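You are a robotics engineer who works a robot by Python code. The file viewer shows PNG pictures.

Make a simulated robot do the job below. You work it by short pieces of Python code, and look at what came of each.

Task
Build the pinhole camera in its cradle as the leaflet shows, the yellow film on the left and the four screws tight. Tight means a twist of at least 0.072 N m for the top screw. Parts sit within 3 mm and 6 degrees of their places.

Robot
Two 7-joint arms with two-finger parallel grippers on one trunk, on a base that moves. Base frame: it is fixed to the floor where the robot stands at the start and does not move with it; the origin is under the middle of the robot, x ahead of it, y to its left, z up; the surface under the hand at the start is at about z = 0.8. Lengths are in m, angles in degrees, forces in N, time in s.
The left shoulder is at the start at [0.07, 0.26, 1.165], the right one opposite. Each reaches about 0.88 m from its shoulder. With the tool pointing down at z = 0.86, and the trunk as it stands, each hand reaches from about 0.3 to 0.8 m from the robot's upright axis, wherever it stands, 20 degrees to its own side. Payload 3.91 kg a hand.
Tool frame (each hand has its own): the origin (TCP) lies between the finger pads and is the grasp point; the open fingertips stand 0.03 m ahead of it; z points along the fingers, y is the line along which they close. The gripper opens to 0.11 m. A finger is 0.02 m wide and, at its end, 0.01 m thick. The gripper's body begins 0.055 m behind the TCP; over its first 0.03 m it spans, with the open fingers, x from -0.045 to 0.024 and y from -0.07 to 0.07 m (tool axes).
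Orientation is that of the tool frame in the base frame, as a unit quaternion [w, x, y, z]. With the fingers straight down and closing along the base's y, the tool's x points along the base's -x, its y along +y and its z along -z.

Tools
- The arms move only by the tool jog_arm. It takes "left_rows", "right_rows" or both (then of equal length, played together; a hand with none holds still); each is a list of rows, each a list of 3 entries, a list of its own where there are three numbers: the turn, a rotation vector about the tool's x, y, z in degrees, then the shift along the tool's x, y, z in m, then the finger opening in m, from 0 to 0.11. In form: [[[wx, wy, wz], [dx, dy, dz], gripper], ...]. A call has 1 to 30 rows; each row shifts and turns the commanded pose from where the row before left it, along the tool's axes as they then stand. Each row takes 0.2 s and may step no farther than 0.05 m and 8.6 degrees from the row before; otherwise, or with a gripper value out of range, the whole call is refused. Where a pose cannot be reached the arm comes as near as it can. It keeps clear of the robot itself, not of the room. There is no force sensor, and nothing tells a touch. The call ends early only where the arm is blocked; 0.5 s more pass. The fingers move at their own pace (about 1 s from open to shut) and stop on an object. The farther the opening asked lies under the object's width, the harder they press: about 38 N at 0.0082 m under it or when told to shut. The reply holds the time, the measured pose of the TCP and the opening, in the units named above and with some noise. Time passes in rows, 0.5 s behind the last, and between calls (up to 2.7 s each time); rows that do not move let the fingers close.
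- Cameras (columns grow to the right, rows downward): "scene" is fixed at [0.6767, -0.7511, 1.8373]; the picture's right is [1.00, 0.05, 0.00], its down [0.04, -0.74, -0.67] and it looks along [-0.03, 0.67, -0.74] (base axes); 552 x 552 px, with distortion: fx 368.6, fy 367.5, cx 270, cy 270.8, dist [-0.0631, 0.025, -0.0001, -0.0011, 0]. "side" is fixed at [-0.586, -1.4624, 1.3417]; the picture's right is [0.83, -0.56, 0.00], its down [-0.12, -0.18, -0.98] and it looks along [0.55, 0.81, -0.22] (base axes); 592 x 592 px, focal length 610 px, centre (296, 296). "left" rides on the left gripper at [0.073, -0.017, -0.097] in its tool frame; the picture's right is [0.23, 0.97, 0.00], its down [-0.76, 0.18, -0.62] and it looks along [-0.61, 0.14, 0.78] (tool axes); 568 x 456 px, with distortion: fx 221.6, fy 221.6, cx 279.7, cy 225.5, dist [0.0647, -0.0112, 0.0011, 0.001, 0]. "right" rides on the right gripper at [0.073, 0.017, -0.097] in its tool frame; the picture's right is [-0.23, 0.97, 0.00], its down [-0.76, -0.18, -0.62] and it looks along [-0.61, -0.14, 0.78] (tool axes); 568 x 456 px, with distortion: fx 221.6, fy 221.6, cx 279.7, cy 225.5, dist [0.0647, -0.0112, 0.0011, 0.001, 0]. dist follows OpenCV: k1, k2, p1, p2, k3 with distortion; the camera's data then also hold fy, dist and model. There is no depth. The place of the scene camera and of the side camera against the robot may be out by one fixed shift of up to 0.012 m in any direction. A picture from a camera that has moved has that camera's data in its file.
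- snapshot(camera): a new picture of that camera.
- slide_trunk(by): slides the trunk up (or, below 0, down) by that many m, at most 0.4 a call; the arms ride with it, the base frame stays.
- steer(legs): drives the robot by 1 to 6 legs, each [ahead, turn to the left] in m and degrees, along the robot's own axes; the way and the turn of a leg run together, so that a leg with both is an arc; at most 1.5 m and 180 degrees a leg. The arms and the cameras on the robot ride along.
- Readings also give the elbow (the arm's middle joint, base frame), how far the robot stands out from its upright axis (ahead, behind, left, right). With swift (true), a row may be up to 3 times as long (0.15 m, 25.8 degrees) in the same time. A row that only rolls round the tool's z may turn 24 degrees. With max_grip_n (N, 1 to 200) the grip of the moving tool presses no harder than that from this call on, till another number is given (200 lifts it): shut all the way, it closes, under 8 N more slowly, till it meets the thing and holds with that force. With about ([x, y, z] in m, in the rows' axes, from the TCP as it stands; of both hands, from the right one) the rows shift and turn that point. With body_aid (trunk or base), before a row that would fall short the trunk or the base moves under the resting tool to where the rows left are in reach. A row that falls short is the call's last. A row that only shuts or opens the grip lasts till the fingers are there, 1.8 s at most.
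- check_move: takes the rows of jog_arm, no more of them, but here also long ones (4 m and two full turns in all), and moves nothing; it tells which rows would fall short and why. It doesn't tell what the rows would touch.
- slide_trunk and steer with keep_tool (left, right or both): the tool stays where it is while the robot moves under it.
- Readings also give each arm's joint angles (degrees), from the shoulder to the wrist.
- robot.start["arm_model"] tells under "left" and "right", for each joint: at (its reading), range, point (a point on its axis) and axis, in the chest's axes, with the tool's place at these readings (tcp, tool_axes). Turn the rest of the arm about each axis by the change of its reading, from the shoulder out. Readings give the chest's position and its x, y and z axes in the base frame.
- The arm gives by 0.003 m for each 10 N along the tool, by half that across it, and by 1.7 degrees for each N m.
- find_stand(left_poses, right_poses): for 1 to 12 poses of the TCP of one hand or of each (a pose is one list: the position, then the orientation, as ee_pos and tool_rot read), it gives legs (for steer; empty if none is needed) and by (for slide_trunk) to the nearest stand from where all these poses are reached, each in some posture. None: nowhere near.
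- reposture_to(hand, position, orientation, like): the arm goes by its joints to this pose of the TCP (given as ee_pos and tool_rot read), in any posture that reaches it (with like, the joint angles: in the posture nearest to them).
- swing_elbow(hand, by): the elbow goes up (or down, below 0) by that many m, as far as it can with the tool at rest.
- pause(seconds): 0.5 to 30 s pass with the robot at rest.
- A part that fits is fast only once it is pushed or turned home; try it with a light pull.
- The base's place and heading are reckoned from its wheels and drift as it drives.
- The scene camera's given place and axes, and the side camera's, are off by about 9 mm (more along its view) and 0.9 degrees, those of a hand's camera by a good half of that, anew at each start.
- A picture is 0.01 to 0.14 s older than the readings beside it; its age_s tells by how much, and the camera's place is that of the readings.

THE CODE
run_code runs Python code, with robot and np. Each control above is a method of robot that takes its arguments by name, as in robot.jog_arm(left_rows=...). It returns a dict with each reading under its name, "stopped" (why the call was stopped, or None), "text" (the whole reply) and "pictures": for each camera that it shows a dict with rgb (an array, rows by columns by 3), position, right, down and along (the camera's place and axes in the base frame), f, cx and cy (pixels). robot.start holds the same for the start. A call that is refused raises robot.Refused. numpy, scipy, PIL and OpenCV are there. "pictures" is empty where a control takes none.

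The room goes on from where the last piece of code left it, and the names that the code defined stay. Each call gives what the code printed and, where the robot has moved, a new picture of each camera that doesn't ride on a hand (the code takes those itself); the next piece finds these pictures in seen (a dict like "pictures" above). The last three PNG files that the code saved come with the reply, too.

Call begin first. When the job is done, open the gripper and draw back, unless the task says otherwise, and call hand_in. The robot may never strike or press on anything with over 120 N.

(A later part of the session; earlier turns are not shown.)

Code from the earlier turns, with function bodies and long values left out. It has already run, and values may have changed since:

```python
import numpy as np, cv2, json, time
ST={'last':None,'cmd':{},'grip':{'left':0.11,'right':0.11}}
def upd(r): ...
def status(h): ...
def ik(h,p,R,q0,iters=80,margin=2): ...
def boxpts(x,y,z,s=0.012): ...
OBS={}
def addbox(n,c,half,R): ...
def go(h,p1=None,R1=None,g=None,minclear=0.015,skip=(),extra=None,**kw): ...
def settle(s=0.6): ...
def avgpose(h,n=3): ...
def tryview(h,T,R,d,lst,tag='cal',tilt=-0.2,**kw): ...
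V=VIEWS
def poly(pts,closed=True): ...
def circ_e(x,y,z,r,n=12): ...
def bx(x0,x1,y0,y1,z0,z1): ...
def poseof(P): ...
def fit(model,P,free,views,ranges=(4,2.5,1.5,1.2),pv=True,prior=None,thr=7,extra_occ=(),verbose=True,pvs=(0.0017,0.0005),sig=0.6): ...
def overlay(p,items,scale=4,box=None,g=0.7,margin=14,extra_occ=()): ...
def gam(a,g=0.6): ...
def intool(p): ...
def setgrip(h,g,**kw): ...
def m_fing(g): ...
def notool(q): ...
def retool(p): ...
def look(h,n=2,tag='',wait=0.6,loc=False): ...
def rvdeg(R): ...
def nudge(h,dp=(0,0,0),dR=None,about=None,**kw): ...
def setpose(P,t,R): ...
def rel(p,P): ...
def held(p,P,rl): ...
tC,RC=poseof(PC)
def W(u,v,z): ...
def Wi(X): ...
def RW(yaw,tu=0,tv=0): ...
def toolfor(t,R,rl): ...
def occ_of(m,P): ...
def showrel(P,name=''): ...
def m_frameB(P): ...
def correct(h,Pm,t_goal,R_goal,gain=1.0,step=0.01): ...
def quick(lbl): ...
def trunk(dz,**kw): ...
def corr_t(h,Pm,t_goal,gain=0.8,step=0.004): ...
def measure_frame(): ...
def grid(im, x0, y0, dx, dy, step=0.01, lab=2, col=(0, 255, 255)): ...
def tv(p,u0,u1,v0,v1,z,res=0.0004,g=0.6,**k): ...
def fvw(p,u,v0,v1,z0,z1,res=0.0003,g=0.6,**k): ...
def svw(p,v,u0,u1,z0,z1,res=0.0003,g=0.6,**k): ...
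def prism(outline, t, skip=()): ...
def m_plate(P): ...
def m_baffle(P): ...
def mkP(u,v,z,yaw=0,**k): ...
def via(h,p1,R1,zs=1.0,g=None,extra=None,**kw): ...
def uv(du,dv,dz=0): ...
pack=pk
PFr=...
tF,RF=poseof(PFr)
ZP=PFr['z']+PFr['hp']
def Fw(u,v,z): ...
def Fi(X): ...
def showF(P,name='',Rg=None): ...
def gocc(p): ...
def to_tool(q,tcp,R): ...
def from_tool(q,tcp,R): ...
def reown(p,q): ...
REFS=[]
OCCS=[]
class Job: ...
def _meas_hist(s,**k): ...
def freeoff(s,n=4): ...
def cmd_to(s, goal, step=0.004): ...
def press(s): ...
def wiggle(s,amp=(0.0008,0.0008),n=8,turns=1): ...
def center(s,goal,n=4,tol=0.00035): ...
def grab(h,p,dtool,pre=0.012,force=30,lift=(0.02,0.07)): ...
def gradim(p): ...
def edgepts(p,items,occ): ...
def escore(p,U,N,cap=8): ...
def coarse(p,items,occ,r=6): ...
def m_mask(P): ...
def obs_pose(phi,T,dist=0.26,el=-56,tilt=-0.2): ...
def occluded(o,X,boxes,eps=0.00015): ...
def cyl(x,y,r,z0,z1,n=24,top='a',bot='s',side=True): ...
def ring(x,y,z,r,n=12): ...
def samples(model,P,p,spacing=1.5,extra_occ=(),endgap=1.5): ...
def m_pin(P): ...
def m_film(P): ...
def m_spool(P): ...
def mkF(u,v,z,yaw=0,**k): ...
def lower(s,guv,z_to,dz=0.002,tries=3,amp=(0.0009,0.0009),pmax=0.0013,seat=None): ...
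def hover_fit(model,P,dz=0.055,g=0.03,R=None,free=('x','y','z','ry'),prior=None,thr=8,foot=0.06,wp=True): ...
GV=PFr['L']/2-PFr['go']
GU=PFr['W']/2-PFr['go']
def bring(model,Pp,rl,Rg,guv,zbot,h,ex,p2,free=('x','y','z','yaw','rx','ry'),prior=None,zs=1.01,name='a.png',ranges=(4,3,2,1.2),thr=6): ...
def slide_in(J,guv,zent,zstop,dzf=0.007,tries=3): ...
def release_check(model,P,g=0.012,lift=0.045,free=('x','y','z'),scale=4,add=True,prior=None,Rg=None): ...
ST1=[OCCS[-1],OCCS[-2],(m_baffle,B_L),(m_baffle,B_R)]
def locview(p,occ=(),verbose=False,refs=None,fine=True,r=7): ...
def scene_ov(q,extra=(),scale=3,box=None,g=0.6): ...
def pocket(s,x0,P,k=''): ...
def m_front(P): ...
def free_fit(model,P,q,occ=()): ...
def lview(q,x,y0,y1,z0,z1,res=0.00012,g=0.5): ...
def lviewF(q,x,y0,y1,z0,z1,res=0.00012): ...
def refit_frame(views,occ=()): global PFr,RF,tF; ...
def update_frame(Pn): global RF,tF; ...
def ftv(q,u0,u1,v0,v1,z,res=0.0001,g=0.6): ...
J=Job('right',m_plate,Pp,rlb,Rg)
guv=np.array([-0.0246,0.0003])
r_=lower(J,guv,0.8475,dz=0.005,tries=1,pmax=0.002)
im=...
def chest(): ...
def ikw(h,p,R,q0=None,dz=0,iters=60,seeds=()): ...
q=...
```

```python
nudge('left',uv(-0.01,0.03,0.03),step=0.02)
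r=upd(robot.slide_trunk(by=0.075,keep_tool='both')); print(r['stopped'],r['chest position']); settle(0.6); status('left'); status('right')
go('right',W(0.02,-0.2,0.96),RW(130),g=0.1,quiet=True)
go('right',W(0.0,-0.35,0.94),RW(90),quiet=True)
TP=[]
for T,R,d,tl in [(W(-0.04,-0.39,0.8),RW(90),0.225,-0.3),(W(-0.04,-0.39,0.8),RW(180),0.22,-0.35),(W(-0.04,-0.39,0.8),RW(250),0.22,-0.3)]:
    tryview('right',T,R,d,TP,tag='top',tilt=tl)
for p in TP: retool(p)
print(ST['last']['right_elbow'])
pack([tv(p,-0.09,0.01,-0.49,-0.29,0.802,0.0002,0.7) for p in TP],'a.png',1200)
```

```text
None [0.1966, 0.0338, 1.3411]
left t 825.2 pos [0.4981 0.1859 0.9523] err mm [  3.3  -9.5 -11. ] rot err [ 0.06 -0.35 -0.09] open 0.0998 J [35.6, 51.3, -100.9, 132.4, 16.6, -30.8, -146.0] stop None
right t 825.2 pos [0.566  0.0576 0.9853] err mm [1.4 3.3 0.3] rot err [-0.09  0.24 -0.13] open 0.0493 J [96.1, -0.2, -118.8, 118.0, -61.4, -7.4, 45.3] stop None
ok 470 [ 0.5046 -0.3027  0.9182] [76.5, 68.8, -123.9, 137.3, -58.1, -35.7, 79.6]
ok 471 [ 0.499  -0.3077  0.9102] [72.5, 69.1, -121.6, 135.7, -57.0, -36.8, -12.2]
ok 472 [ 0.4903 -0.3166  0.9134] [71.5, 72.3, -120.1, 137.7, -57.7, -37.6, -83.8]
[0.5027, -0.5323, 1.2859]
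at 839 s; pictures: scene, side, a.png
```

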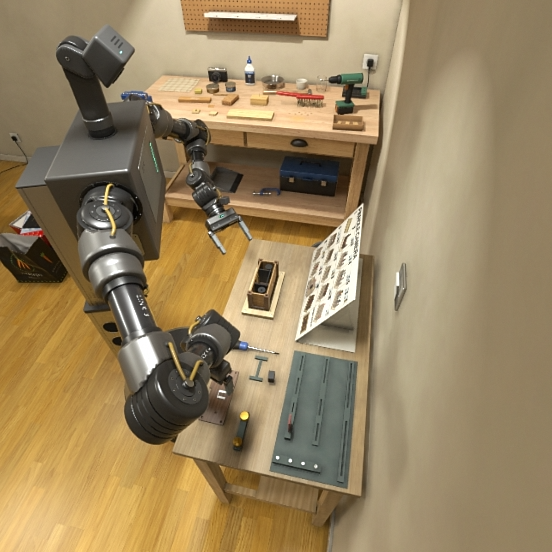

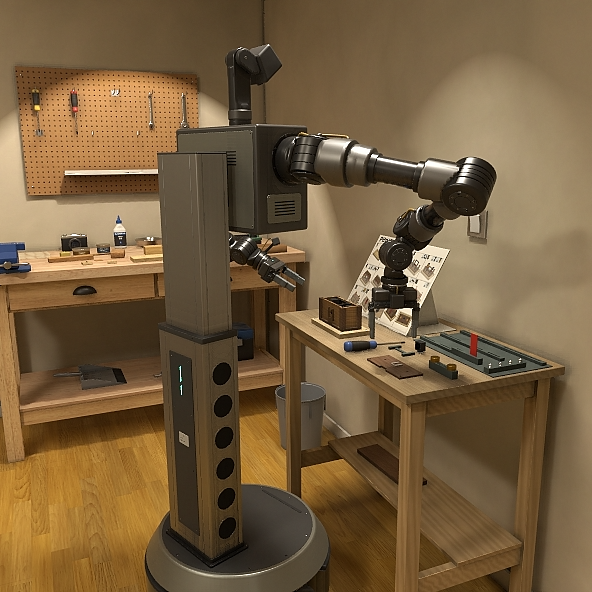

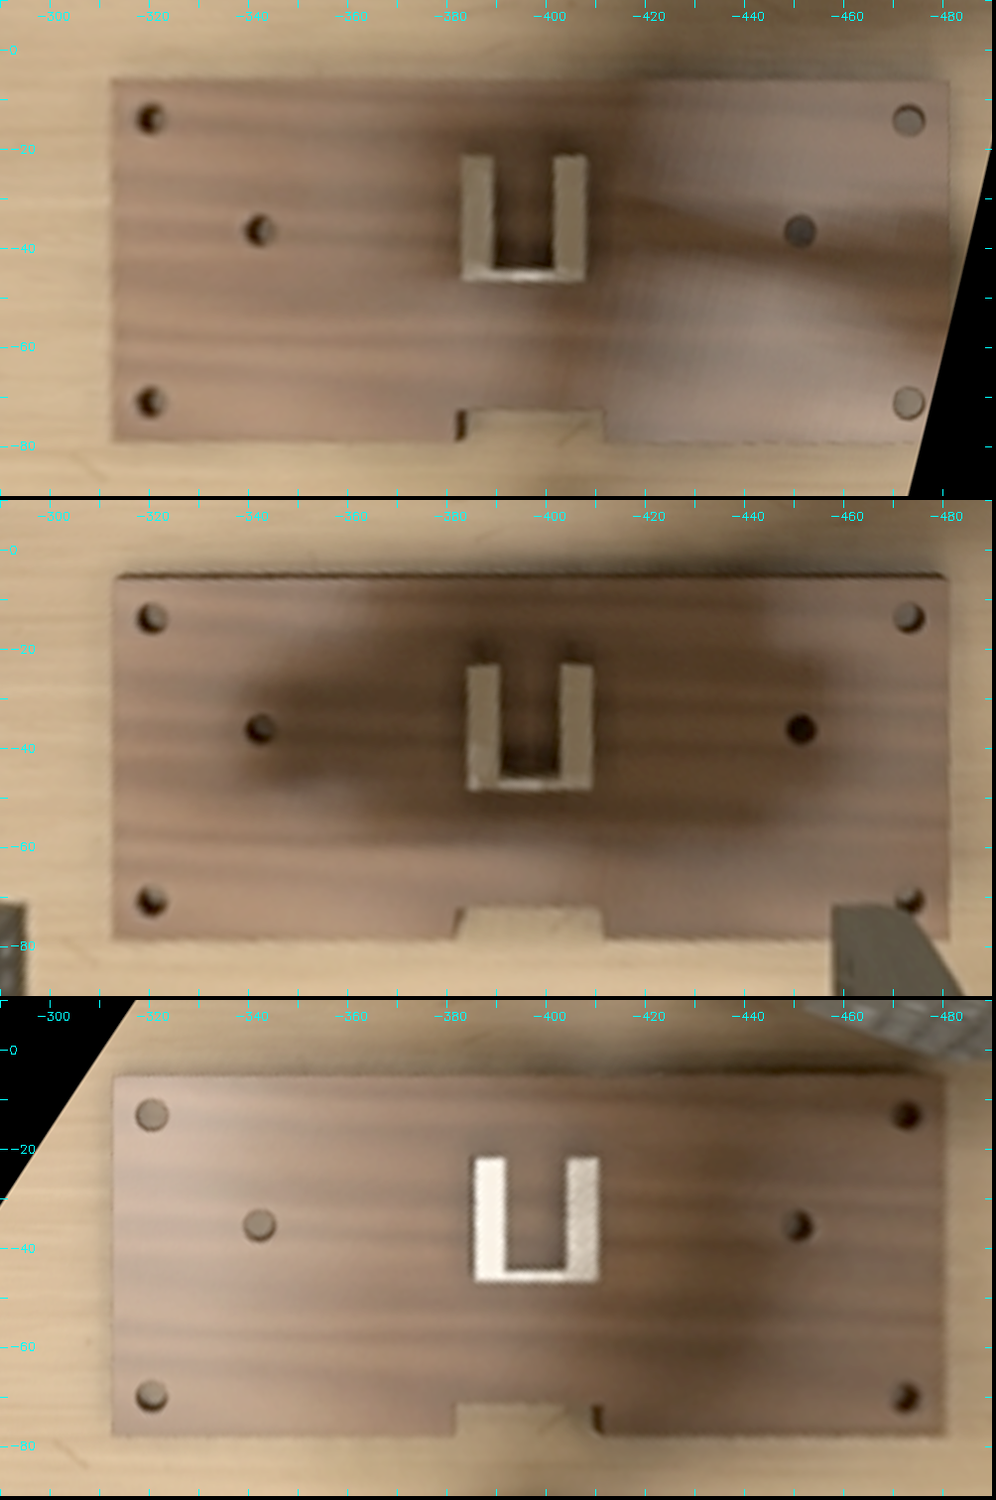

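```python
def m_top(P):
    L,W_,t,nw,nd=[P[k] for k in('L','W','t','nw','nd')]
    o=[(W_/2,L/2),(W_/2,-L/2),(-W_/2,-L/2),(-W_/2,-nw/2),(-W_/2+nd,-nw/2),(-W_/2+nd,nw/2),(-W_/2,nw/2),(-W_/2,L/2)]
    E=poly([(a,b,0) for a,b in o])
    if P.get('bot',1): E+=poly([(a,b,-t) for a,b in o])
    B=[bx(-W_/2+nd,W_/2,-L/2,L/2,-t,0),bx(-W_/2,W_/2,nw/2,L/2,-t,0),bx(-W_/2,W_/2,-nw/2,-L/2,-t,0)]
    if P.get('holes',1):
        for a in(1,-1):
            for b in(1,-1): E+=circ_e(a*P['hx'],b*P['hy'],0,P['hr']*0.98,12)
    if P.get('kholes',1):
        for a in(1,-1): E+=circ_e(P['kx'],a*P['ky'],0,P['kr']*0.98,12)
    if P.get('shoe',1):
        s0,s1,so,si,st,sh=[P[k] for k in('s0','s1','so','si','st','sh')]
        E+=poly([(s1,so,sh),(s0,so,sh),(s0,-so,sh),(s1,-so,sh),(s1,-si,sh),(s0+st,-si,sh),(s0+st,si,sh),(s1,si,sh)])
        B+=[bx(s0,s1,si,so,0,sh),bx(s0,s1,-si,-so,0,sh),bx(s0,s0+st,-so,so,0,sh)]
    return E,B
PT=mkP(-0.042,-0.3965,0.802,L=0.1683,W=0.0727,t=0.005,nw=0.030,nd=0.0063,hx=GU,hy=GV,hr=0.0031,kx=0.006,ky=0.0542,kr=0.0031,s0=-0.0045,s1=0.0205,so=0.0125,si=0.0062,st=0.002,sh=0.004,bot=0)
tp=TP+[V[221],V[223],V[222],V[224]]
PT,qs=fit(m_top,PT,['x','y','z','yaw'],tp,ranges=(4,3,2),pvs=(0.002,0.0012),verbose=False)
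PT,qs=fit(m_top,PT,['x','y','z','yaw','W','nw','nd','hx','hy','hr','kx','ky','kr','s0','s1','so','si','st','sh'],tp,ranges=(2.5,1.5,1),pvs=(0.002,0.0012)); showrel(PT)
PT['bot']=1
Pq,_=fit(m_top,PT,['t'],[qs[1],qs[2],qs[5],qs[6],qs[3]],pv=False,ranges=(1.5,1,1))
pack([overlay(q,[(m_top,Pq)],5) for q in (qs[1],qs[6])],'a.png')
```

```text
fit n [478, 470, 505, 402, 261, 239, 231] med px 0.099
  x=494.97(0.49)  y=-316.67(0.49)  z=801.89(0.48)  yaw=-10.25(0.05)  W=72.93(0.06)  nw=29.29(0.30)  nd=6.66(0.08)  hx=28.42(0.07)  hy=76.03(0.08)  hr=3.05(0.05)  kx=6.24(0.10)  ky=54.25(0.10)  kr=3.14(0.07)  s0=-3.97(0.09)  s1=20.30(0.15)  so=12.08(0.05)  si=6.19(0.05)  st=1.78(0.13)  sh=4.16(0.18)
 u,v,z mm [ -42.88 -397.04  801.89] rot [ 0.    0.   -0.05]
fit n [604, 636, 315, 321, 523] med px 0.108
  t=5.47(0.12)
at 839 s; pictures: a.png
```

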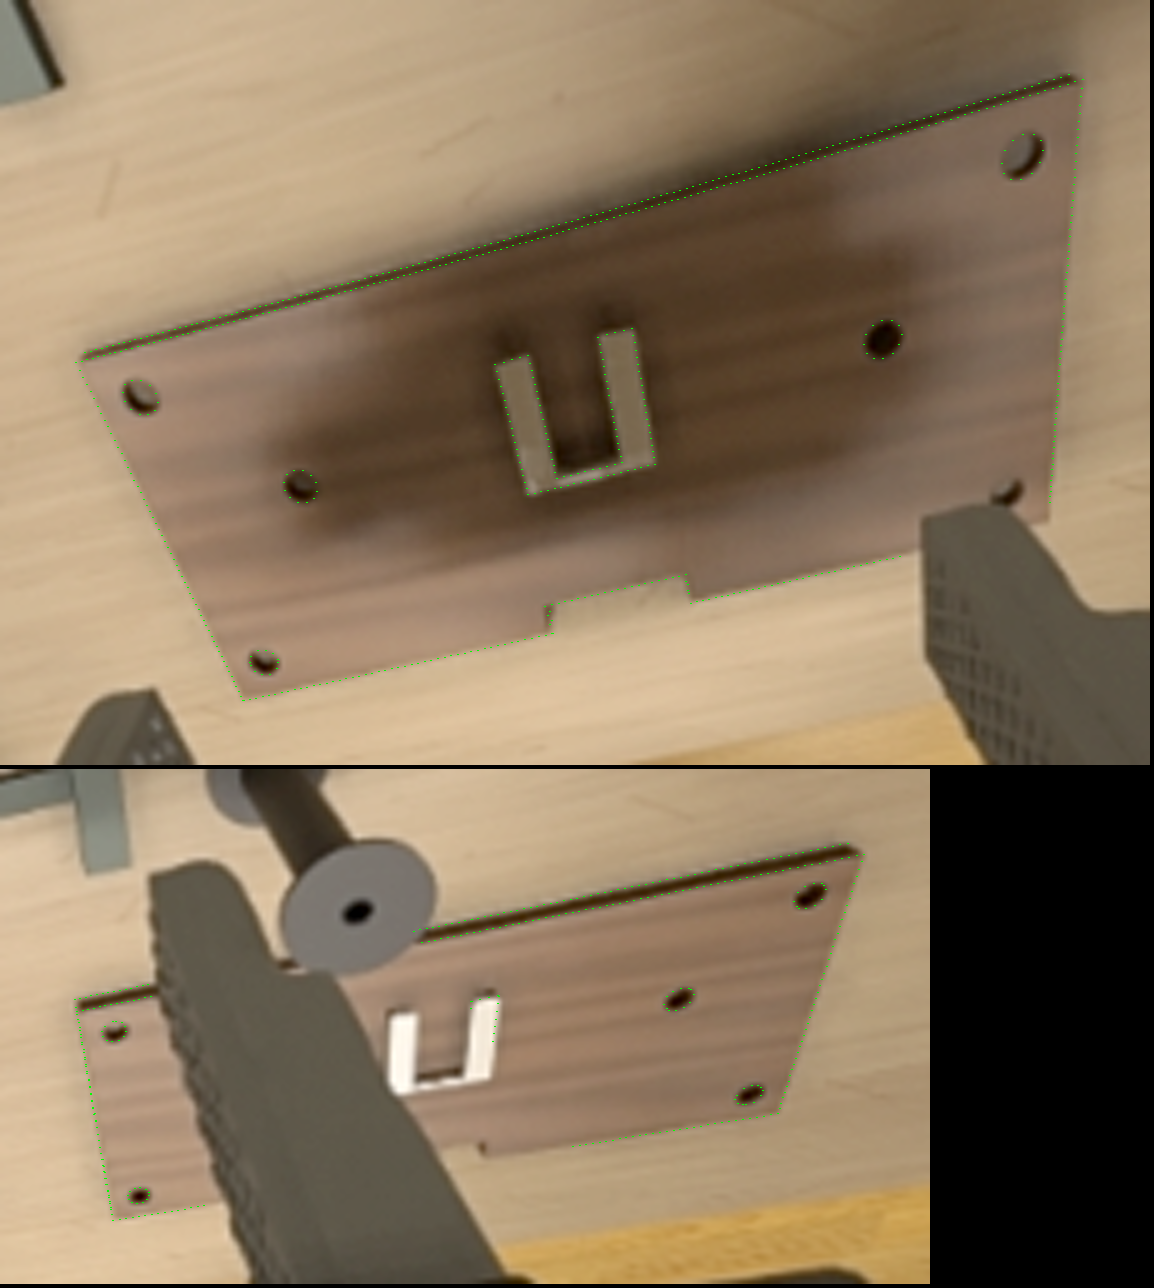

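```python
import inspect
import types
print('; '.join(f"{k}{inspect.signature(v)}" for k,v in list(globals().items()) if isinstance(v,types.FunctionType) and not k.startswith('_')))
print(PT); print(PFr); print({k:[np.round(x,3) for x in v] if isinstance(v,(list,tuple)) else v for k,v in OBS.items()}); print(len(OCCS),len(ST1),len(REFS))
```

```text
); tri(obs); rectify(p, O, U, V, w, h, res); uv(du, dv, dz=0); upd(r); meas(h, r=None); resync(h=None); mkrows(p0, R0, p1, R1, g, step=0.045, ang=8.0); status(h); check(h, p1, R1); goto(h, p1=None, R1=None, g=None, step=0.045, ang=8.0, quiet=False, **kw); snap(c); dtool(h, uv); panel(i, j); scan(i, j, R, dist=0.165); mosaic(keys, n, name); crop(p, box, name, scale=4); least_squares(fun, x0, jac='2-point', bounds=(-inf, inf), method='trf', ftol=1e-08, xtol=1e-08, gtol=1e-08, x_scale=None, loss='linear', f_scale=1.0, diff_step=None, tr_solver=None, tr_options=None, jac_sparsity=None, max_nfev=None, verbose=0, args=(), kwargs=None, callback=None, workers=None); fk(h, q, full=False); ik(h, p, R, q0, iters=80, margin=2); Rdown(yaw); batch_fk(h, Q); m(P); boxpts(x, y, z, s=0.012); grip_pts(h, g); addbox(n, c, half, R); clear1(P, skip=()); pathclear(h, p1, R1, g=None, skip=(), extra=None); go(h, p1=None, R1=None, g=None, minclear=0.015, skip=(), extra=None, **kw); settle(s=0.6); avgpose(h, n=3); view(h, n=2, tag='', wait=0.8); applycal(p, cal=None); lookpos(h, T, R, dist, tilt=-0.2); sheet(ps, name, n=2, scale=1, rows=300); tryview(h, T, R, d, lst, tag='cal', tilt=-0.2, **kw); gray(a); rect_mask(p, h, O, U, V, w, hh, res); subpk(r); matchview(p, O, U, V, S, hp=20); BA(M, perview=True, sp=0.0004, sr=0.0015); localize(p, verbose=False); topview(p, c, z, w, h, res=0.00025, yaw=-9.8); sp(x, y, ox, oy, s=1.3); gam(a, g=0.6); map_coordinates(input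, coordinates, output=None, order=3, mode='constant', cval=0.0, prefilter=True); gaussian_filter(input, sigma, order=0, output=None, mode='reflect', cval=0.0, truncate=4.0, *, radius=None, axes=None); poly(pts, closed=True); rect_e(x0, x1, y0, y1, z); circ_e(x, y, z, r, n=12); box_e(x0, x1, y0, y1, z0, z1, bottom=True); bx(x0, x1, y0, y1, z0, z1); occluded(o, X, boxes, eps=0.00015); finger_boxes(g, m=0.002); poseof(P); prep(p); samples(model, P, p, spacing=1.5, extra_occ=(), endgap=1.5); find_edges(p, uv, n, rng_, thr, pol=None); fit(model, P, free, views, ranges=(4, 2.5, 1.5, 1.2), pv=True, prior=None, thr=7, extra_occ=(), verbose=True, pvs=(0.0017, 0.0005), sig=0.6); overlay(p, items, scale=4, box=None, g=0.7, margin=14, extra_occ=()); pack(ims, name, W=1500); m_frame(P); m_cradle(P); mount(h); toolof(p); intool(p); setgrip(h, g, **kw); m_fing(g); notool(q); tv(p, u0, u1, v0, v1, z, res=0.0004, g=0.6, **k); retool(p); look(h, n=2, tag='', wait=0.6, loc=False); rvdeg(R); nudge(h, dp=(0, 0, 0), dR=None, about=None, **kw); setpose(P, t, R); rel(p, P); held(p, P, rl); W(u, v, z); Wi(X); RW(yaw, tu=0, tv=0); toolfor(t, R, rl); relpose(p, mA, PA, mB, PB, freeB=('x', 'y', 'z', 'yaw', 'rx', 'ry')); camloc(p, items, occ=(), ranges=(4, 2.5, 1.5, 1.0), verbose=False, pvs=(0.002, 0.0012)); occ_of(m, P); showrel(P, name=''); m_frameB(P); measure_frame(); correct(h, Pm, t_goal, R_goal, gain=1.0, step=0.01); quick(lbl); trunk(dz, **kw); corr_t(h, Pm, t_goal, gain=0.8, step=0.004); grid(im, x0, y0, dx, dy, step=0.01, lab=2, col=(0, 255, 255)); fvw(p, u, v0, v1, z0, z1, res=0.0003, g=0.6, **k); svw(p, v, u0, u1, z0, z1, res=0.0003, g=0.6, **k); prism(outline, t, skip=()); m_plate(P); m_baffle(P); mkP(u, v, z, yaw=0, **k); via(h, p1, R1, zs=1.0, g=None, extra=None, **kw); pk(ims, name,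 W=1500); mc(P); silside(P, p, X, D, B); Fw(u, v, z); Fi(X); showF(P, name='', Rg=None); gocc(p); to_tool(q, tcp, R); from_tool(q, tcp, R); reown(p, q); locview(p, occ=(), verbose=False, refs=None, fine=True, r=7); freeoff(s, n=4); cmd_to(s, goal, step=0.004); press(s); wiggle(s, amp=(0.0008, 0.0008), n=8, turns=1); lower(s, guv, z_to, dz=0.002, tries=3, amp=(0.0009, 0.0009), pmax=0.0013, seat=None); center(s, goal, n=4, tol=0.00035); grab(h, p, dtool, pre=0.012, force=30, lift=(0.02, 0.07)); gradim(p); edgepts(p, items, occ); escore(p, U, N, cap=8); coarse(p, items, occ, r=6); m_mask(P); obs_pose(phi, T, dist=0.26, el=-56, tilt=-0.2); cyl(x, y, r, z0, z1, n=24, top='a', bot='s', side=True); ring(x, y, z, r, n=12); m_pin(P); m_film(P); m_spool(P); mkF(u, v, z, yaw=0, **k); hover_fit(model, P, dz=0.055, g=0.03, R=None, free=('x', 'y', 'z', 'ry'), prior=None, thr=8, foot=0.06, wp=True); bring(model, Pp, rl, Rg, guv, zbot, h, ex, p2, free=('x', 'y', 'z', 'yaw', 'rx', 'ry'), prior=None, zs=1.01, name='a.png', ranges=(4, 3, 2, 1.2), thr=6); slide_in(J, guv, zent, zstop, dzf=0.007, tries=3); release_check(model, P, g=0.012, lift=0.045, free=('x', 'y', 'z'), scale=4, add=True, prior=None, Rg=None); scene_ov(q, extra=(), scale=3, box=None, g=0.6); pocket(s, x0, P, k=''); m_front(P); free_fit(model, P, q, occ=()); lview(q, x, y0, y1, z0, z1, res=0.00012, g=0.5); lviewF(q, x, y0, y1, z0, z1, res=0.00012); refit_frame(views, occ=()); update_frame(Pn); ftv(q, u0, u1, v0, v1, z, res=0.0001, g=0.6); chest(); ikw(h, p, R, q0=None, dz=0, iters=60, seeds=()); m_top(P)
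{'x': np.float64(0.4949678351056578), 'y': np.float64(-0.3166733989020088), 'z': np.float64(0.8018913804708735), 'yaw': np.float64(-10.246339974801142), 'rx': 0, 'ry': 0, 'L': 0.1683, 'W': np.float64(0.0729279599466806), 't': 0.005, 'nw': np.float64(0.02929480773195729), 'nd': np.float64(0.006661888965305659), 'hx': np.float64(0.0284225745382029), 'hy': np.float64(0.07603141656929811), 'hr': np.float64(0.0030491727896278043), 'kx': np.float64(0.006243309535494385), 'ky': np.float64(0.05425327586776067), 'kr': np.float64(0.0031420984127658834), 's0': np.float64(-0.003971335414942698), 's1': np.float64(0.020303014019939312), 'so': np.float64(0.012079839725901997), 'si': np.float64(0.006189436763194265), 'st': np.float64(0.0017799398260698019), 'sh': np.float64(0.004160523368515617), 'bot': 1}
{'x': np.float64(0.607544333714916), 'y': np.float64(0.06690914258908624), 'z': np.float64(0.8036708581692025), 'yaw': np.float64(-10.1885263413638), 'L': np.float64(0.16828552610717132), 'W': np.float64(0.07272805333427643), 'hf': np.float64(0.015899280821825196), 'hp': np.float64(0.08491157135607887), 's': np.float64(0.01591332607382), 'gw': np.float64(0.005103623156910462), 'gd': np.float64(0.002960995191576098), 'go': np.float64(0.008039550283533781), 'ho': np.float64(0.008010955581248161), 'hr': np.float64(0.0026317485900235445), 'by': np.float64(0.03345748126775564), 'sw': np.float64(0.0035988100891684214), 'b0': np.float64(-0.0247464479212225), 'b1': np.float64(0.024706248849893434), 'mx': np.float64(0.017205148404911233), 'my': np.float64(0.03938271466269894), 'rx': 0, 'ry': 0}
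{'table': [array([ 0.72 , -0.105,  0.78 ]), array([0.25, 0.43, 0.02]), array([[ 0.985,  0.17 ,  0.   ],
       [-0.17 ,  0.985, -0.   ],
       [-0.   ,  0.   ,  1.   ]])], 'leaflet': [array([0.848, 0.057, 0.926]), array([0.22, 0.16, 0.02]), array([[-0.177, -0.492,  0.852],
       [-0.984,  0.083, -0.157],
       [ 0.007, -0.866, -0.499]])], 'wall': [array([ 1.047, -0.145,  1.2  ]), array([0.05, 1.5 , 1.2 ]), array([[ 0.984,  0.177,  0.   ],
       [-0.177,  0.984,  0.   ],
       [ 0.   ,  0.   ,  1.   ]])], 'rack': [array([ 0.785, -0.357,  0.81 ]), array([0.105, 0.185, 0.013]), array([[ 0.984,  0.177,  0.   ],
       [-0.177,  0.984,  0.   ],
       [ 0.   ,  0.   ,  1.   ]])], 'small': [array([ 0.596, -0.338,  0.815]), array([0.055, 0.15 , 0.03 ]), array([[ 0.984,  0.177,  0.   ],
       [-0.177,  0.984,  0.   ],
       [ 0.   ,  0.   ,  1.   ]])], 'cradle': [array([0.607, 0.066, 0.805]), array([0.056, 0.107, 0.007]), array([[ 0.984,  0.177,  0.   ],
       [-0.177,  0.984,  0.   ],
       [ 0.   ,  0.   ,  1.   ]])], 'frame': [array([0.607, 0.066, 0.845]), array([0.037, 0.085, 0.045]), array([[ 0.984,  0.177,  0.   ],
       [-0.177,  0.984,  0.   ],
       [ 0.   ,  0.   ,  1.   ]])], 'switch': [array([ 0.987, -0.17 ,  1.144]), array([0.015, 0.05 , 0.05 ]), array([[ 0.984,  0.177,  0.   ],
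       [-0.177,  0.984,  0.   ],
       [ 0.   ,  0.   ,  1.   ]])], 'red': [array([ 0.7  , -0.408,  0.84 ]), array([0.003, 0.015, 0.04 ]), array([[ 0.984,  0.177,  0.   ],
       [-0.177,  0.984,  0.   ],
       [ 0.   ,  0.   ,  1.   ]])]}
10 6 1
at 839 s; pictures: none, as the robot has not moved
```

```python
settle(0.5); status('left'); status('right')
pl,Rl=avgpose('left',3); ST['cmd']['left']=(pl,Rl)
nudge('left',(0,0,0.003)); settle(0.6); status('left')
p=look('right'); b=look('left',wait=0)
pack([gam(p['rgb'],0.7),gam(b['rgb'],0.7),overlay(p,[(m_top,PT)],3,margin=40)],'a.png')
print(Wi(ST['cmd']['right'][0]))
```

```text
left t 839.3 pos [0.4985 0.187  0.9523] err mm [  3.7  -8.4 -11. ] rot err [ 0.1  -0.26 -0.11] open 0.0998 J [35.9, 51.1, -101.6, 132.1, 17.1, -30.6, -146.1] stop None
right t 839.3 pos [ 0.4898 -0.3153  0.9138] err mm [-0.5  1.3  0.4] rot err [-0.26 -0.01 -0.06] open 0.0993 J [71.5, 72.3, -120.1, 137.7, -57.7, -37.6, -83.7] stop None
left t 841.9 pos [0.4979 0.186  0.9555] err mm [-0.6 -1.   0.2] rot err [0. 0. 0.] open 0.0998 J [36.2, 51.2, -101.5, 132.6, 16.8, -31.0, -145.9] stop None
[-0.0475 -0.3978  0.9134]
at 843 s; pictures: scene, side, a.png
```

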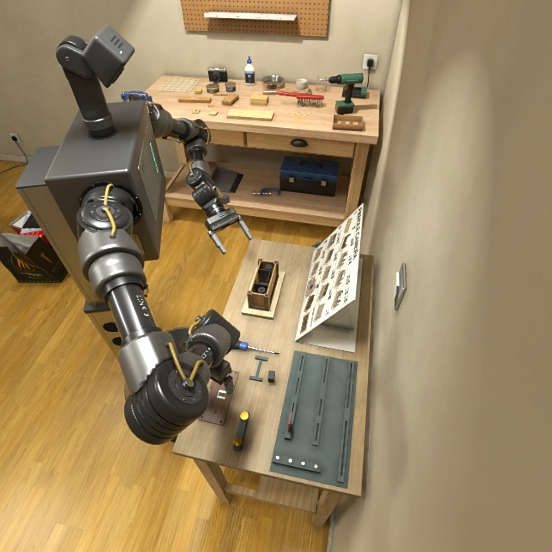

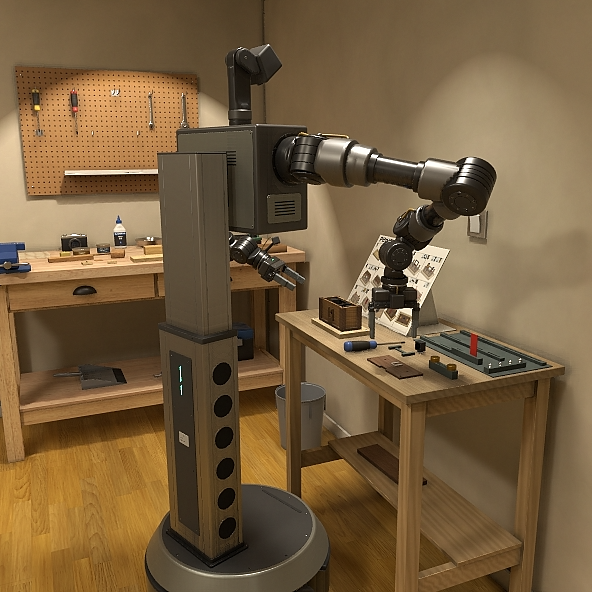

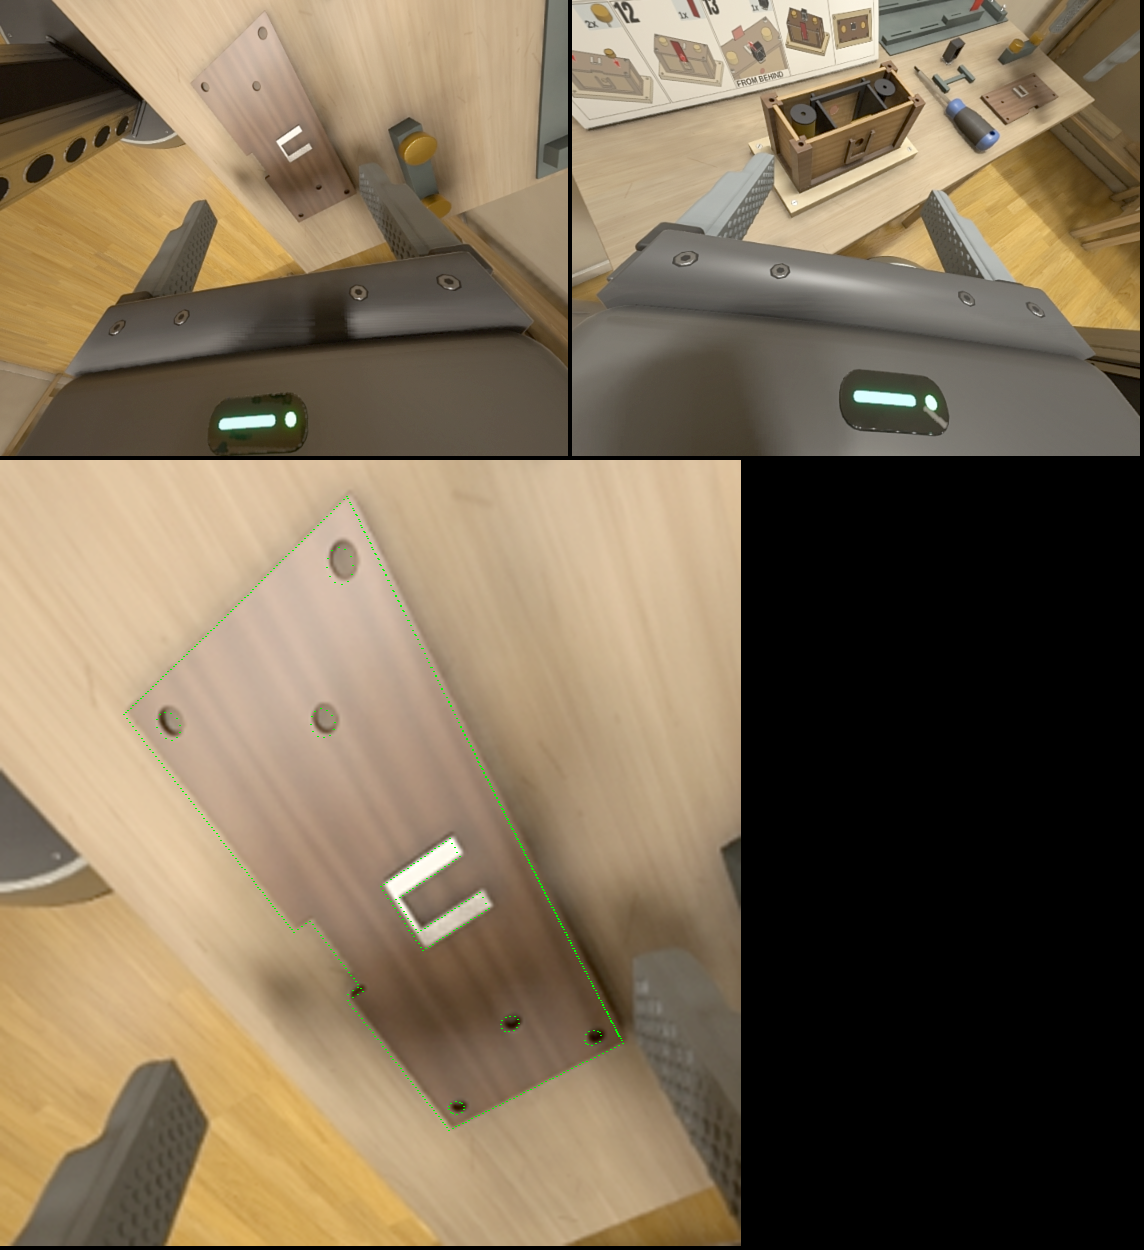

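```python
tT,RT=poseof(PT); gc=tT+RT@[0.0033,0,0]
p0=ST['cmd']['right'][0]
go('right',p0,RW(170),g=0.085,quiet=True,minclear=0.005); go('right',p0,RW(90),quiet=True,minclear=0.005); status('right')
go('right',[gc[0],gc[1],0.885],RW(90),quiet=True,minclear=0.0,skip=('small',)); 
pa=look('right')
go('right',[gc[0],gc[1],0.852],RW(90),quiet=True,minclear=0.0,skip=('small',),step=0.015); status('right')
p=look('right'); gradim(p)
sh=coarse(p,[(m_top,PT)],[],r=7); P2=setpose(PT,tT+sh,RT)
P2,_=fit(m_top,P2,['x','y','z','yaw','rx','ry'],[p],pv=False,ranges=(3,2,1.5,1))
print('in tool',rel(p,P2)[0]*1000, rvdeg(rel(p,P2)[1]@ (RW(90).T@RT).T), Wi(poseof(P2)[0]))
pack([gam(p['rgb'],0.7),overlay(p,[(m_top,P2)],3,margin=40)],'a.png')
```

```text
right t 845.1 pos [ 0.4897 -0.3154  0.9135] err mm [-0.6  1.2  0.1] rot err [ 0.01  0.16 -0.03] open 0.0853 J [73.6, 72.0, -123.0, 137.5, -56.4, -37.5, 76.0] stop None
right t 847.5 pos [ 0.4989 -0.3149  0.8534] err mm [0.7 2.4 1.4] rot err [ 0.01  0.16 -0.1 ] open 0.0853 J [63.7, 68.3, -122.2, 126.6, -43.9, -38.5, 65.0] stop None
fit n [547] med px 0.147
  x=495.81(0.04)  y=-315.05(0.03)  z=803.26(0.09)  yaw=-10.34(0.03)  rx=-0.10(0.11)  ry=-0.63(0.26)
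in tool [ 0.0879  1.3057 48.7713] [ 0.7836 -0.0012 -0.0921] [-0.0423 -0.3953  0.8033]
at 848 s; pictures: scene, side, a.png
```

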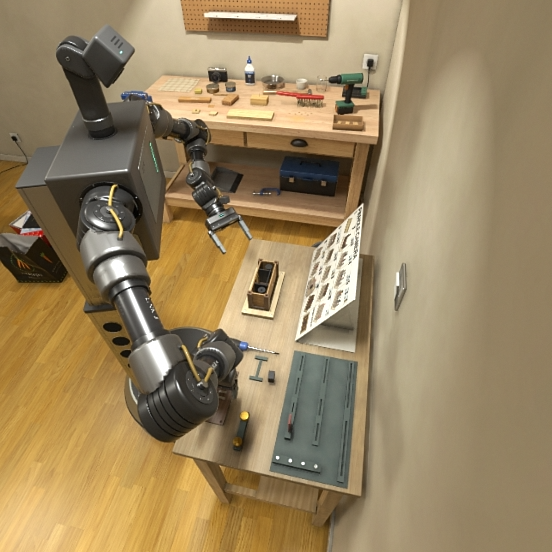

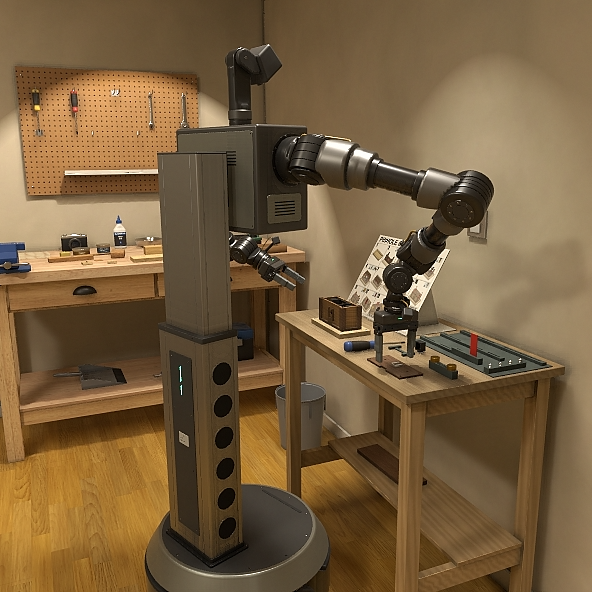

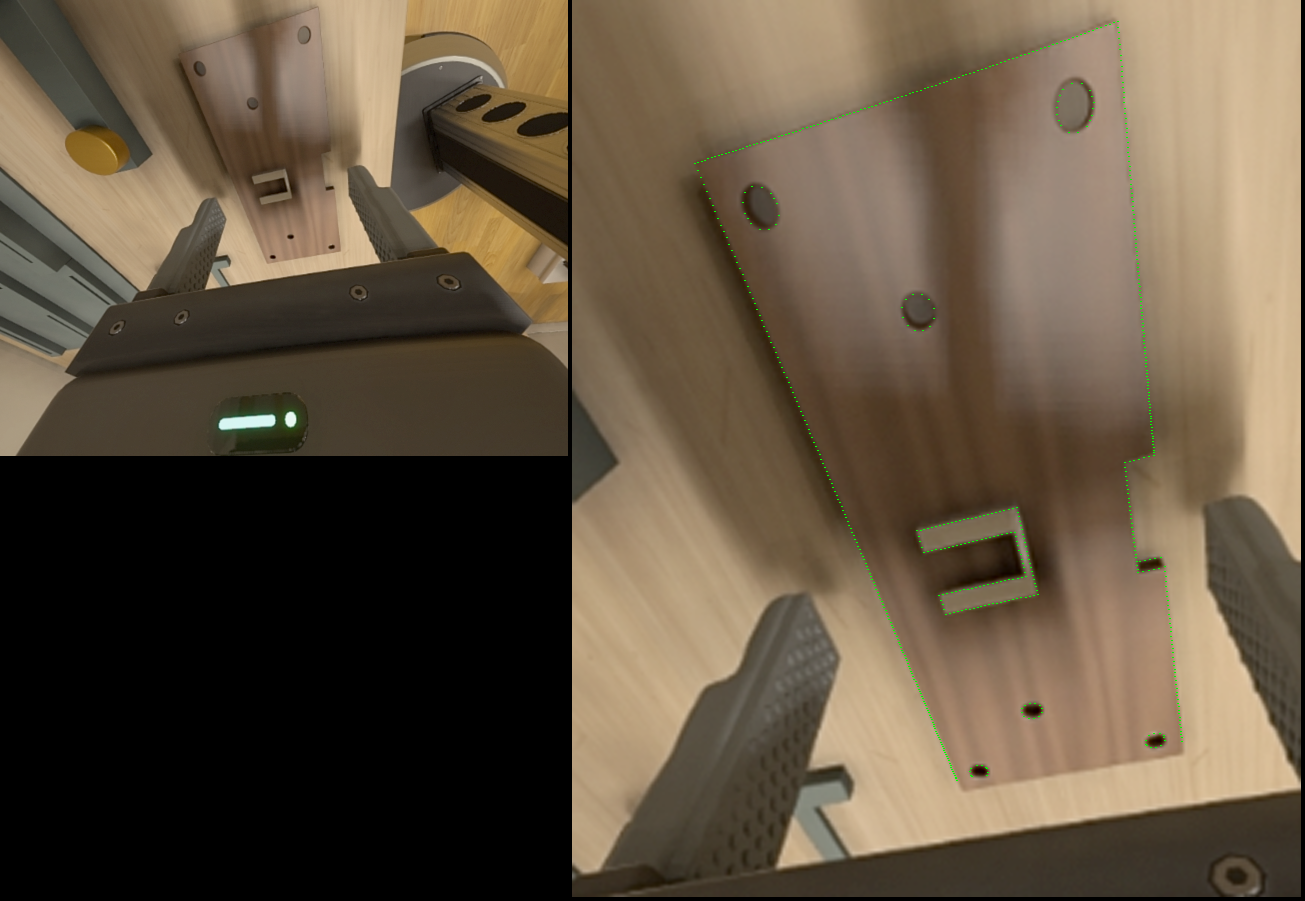

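```python
def refit_in(p,model,P,free=('x','y','z'),prior=None,r=5,thr=7,verbose=False,occ=()):
    gradim(p); t,R=poseof(P)
    if r: sh=coarse(p,[(model,P)],list(occ),r=r); P=setpose(P,t+sh,R)
    P,_=fit(model,P,list(free),[p],pv=False,ranges=(3,2,1.5,1),prior=prior,thr=thr,verbose=verbose,extra_occ=occ)
    return P,rel(p,P)
nudge('right',p['R']@np.array([0.0001,-0.0018,0.018]),step=0.008)
p=look('right'); P2,rl=refit_in(p,m_top,P2,('x','y','z','yaw')); print(rl[0]*1000,p['tcp'])
d=rl[0]-np.array([0,0.0031,0.0265])
nudge('right',p['R']@d,step=0.003)
p=look('right'); P2,rl=refit_in(p,m_top,P2,('x','y','z','yaw')); print(rl[0]*1000,p['tcp']); status('right')
pack([gam(p['rgb'],0.7),overlay(p,[(m_top,P2)],3,margin=40)],'a.png')
```

```text
[ 0.5537  3.5621 30.3752] [ 0.4987 -0.3167  0.8349]
[ 0.1461  2.8288 25.7921] [ 0.498  -0.3157  0.8291]
right t 851.2 pos [ 0.4994 -0.3158  0.831 ] err mm [0.1 2.4 0.9] rot err [ 0.01  0.16 -0.1 ] open 0.0853 J [60.3, 66.7, -121.9, 122.6, -39.6, -38.2, 61.6] stop None
at 851 s; pictures: scene, side, a.png
```

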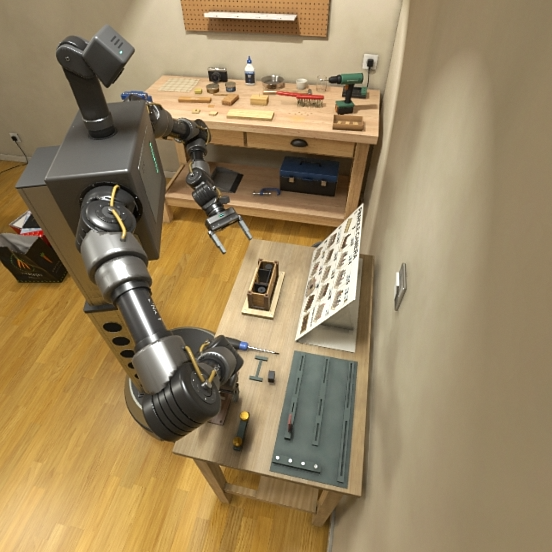

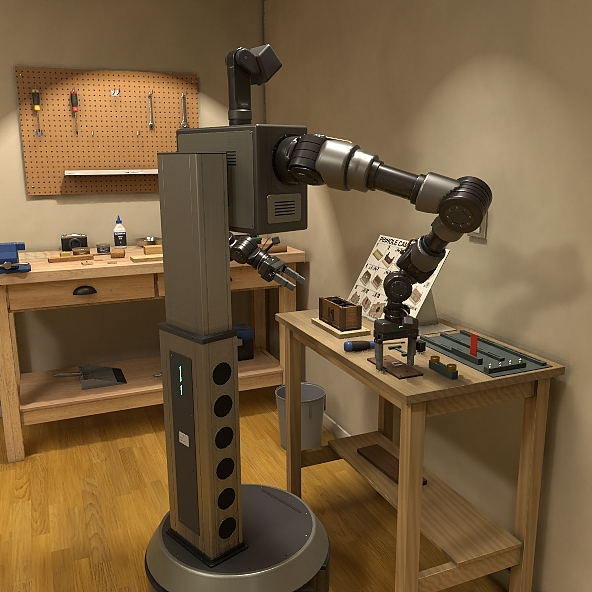

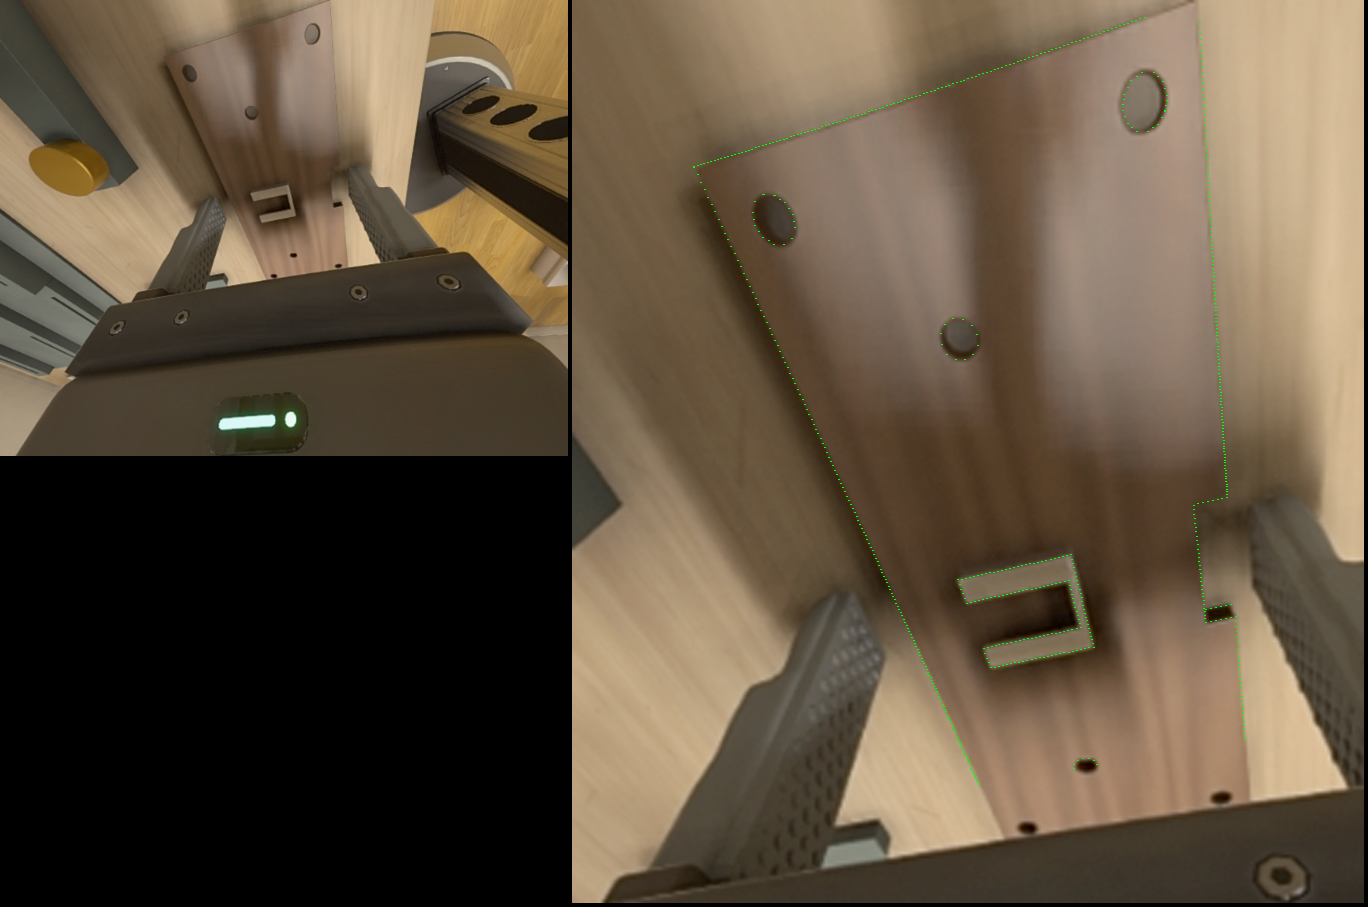

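```python
setgrip('right',0.072); o=setgrip('right',0.0,max_grip_n=30); print(o)
p=look('right'); P2,rl=refit_in(p,m_top,P2,('x','y','z','yaw','rx','ry')); print(rl[0]*1000,rvdeg(rl[1]@(RW(90).T@RT).T),p['open'])
nudge('right',(0,0,0.015),step=0.004)
p2=look('right'); P3,rl=refit_in(p2,m_top,held(p2,P2,rl),('x','y','z','yaw','rx','ry')); print(rl[0]*1000,rvdeg(rl[1]@(RW(90).T@RT).T),p2['open'])
pack([gam(p['rgb'],0.7),gam(p2['rgb'],0.7),overlay(p2,[(m_top,P3)],3,margin=40)],'a.png')
```

```text
0.0644
[-0.239   3.2488 25.723 ] [ 0.5053  0.035  -0.078 ] 0.0644
[-0.2178  3.2331 25.8463] [ 0.5921 -0.0533 -0.1372] 0.0644
at 855 s; pictures: scene, side, a.png
```

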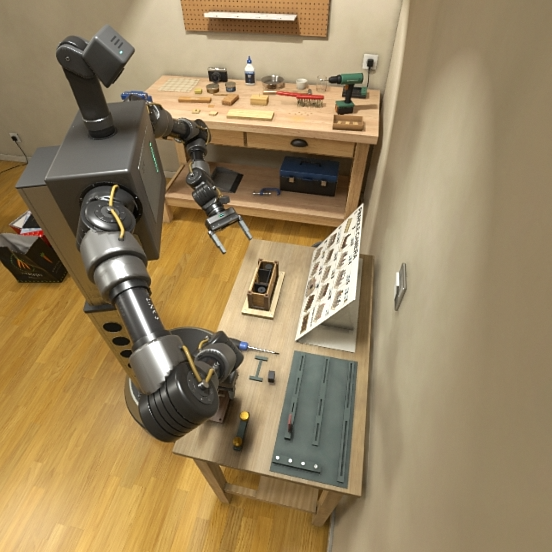

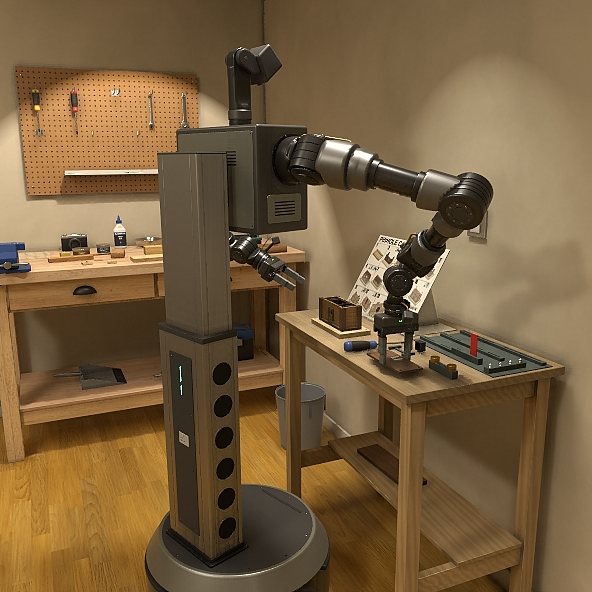

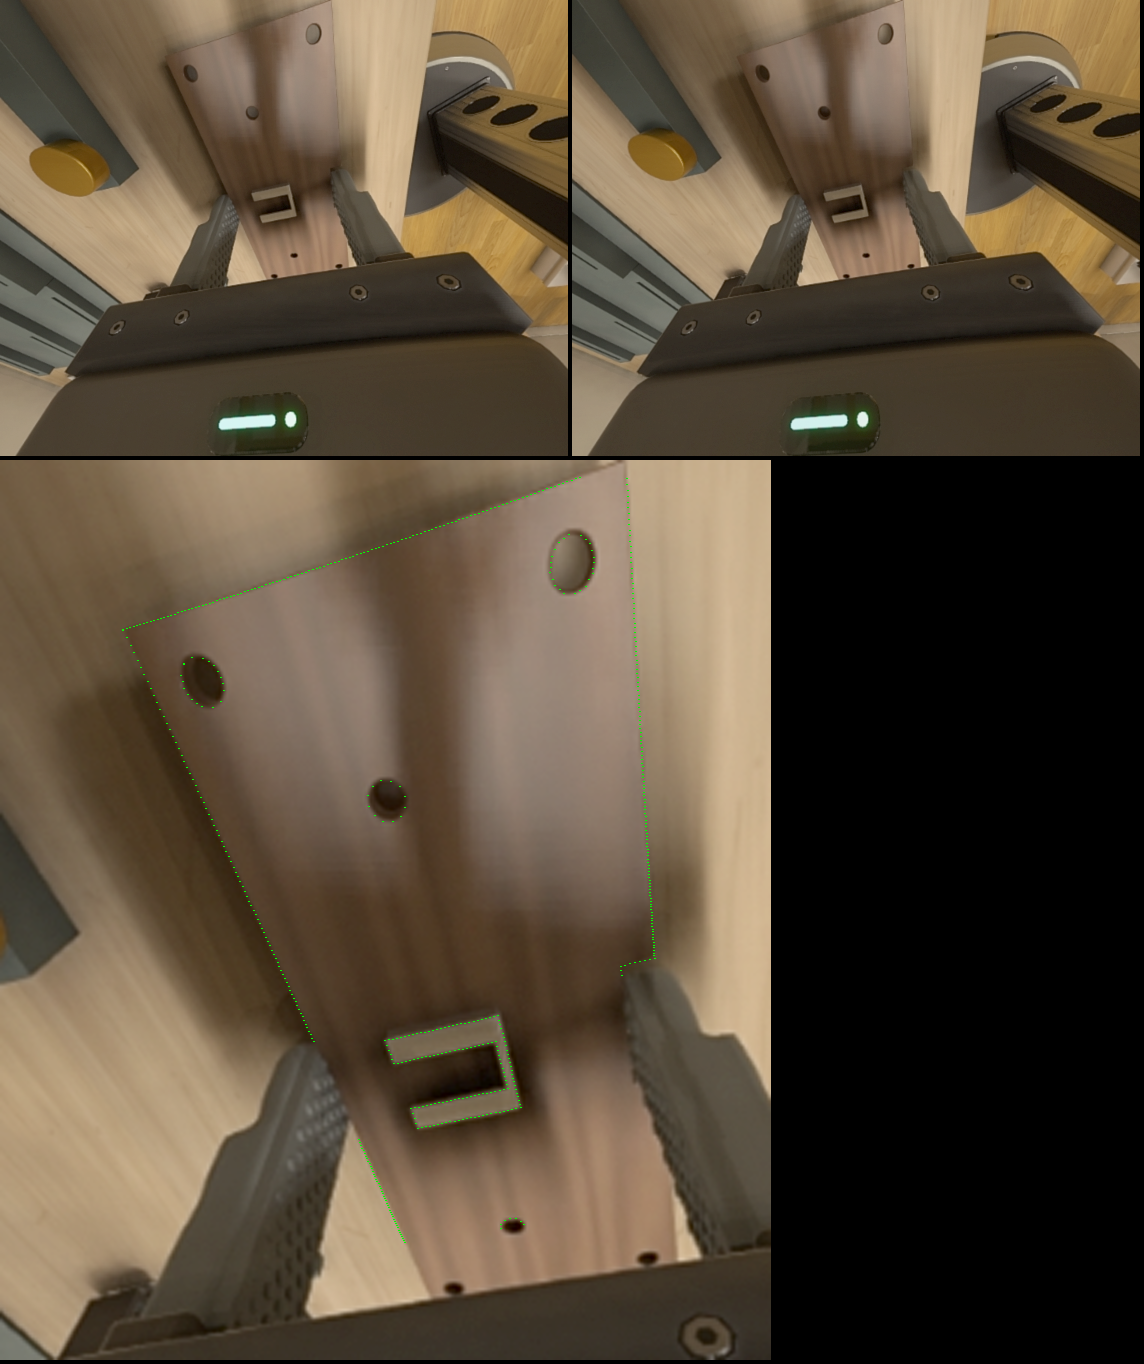

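```python
rlT=rl; PTh=P3; pT2=p2
exT=boxpts((-0.085,0.085),(-0.034,0.04),(0.025,0.032))
nudge('right',(0,0,0.06),step=0.02)
go('right',W(0.0,-0.30,0.95),extra=exT,quiet=True,step=0.03)
go('right',W(0.0,-0.2,0.965),extra=exT,quiet=True,step=0.03)
tt,Rt=toolfor(Fw(0,0,ZP+0.005+0.03),RF,rlT); print(Wi(tt), rvdeg(Rt@RW(90).T))
go('right',[tt[0],tt[1],0.965],Rt,extra=exT,quiet=True,step=0.03)
go('right',tt,Rt,extra=exT,quiet=True,step=0.02); status('right')
J=Job('right',m_top,PTh,rlT,RF); J.pt=np.array([0,0,-0.005]); J.meas(); print(J.q['score'],J.q['npts'])
J.observe(None,name='a.png',scale=3)
pack([scene_ov(J.q,[(m_top,J.Pm)]),scene_ov(J.qb,[(m_top,J.Pm)])],'b.png')
```

```text
[0.0035 0.0002 0.9494] [ 0.052   0.5922 -0.0794]
right t 862.3 pos [0.6119 0.0688 0.9501] err mm [0.9 2.7 0.7] rot err [ 0.02  0.21 -0.02] open 0.0644 J [85.0, 4.1, -110.9, 103.5, -70.0, -8.9, 119.2] stop None
 pt [  0.84   3.5  917.75] rot [ 0.13  0.32 -0.05] vis-cmd [ 1.02  3.43 -0.85]
0.8115795055118631 18
at 863 s; pictures: scene, side, a.png, b.png
```

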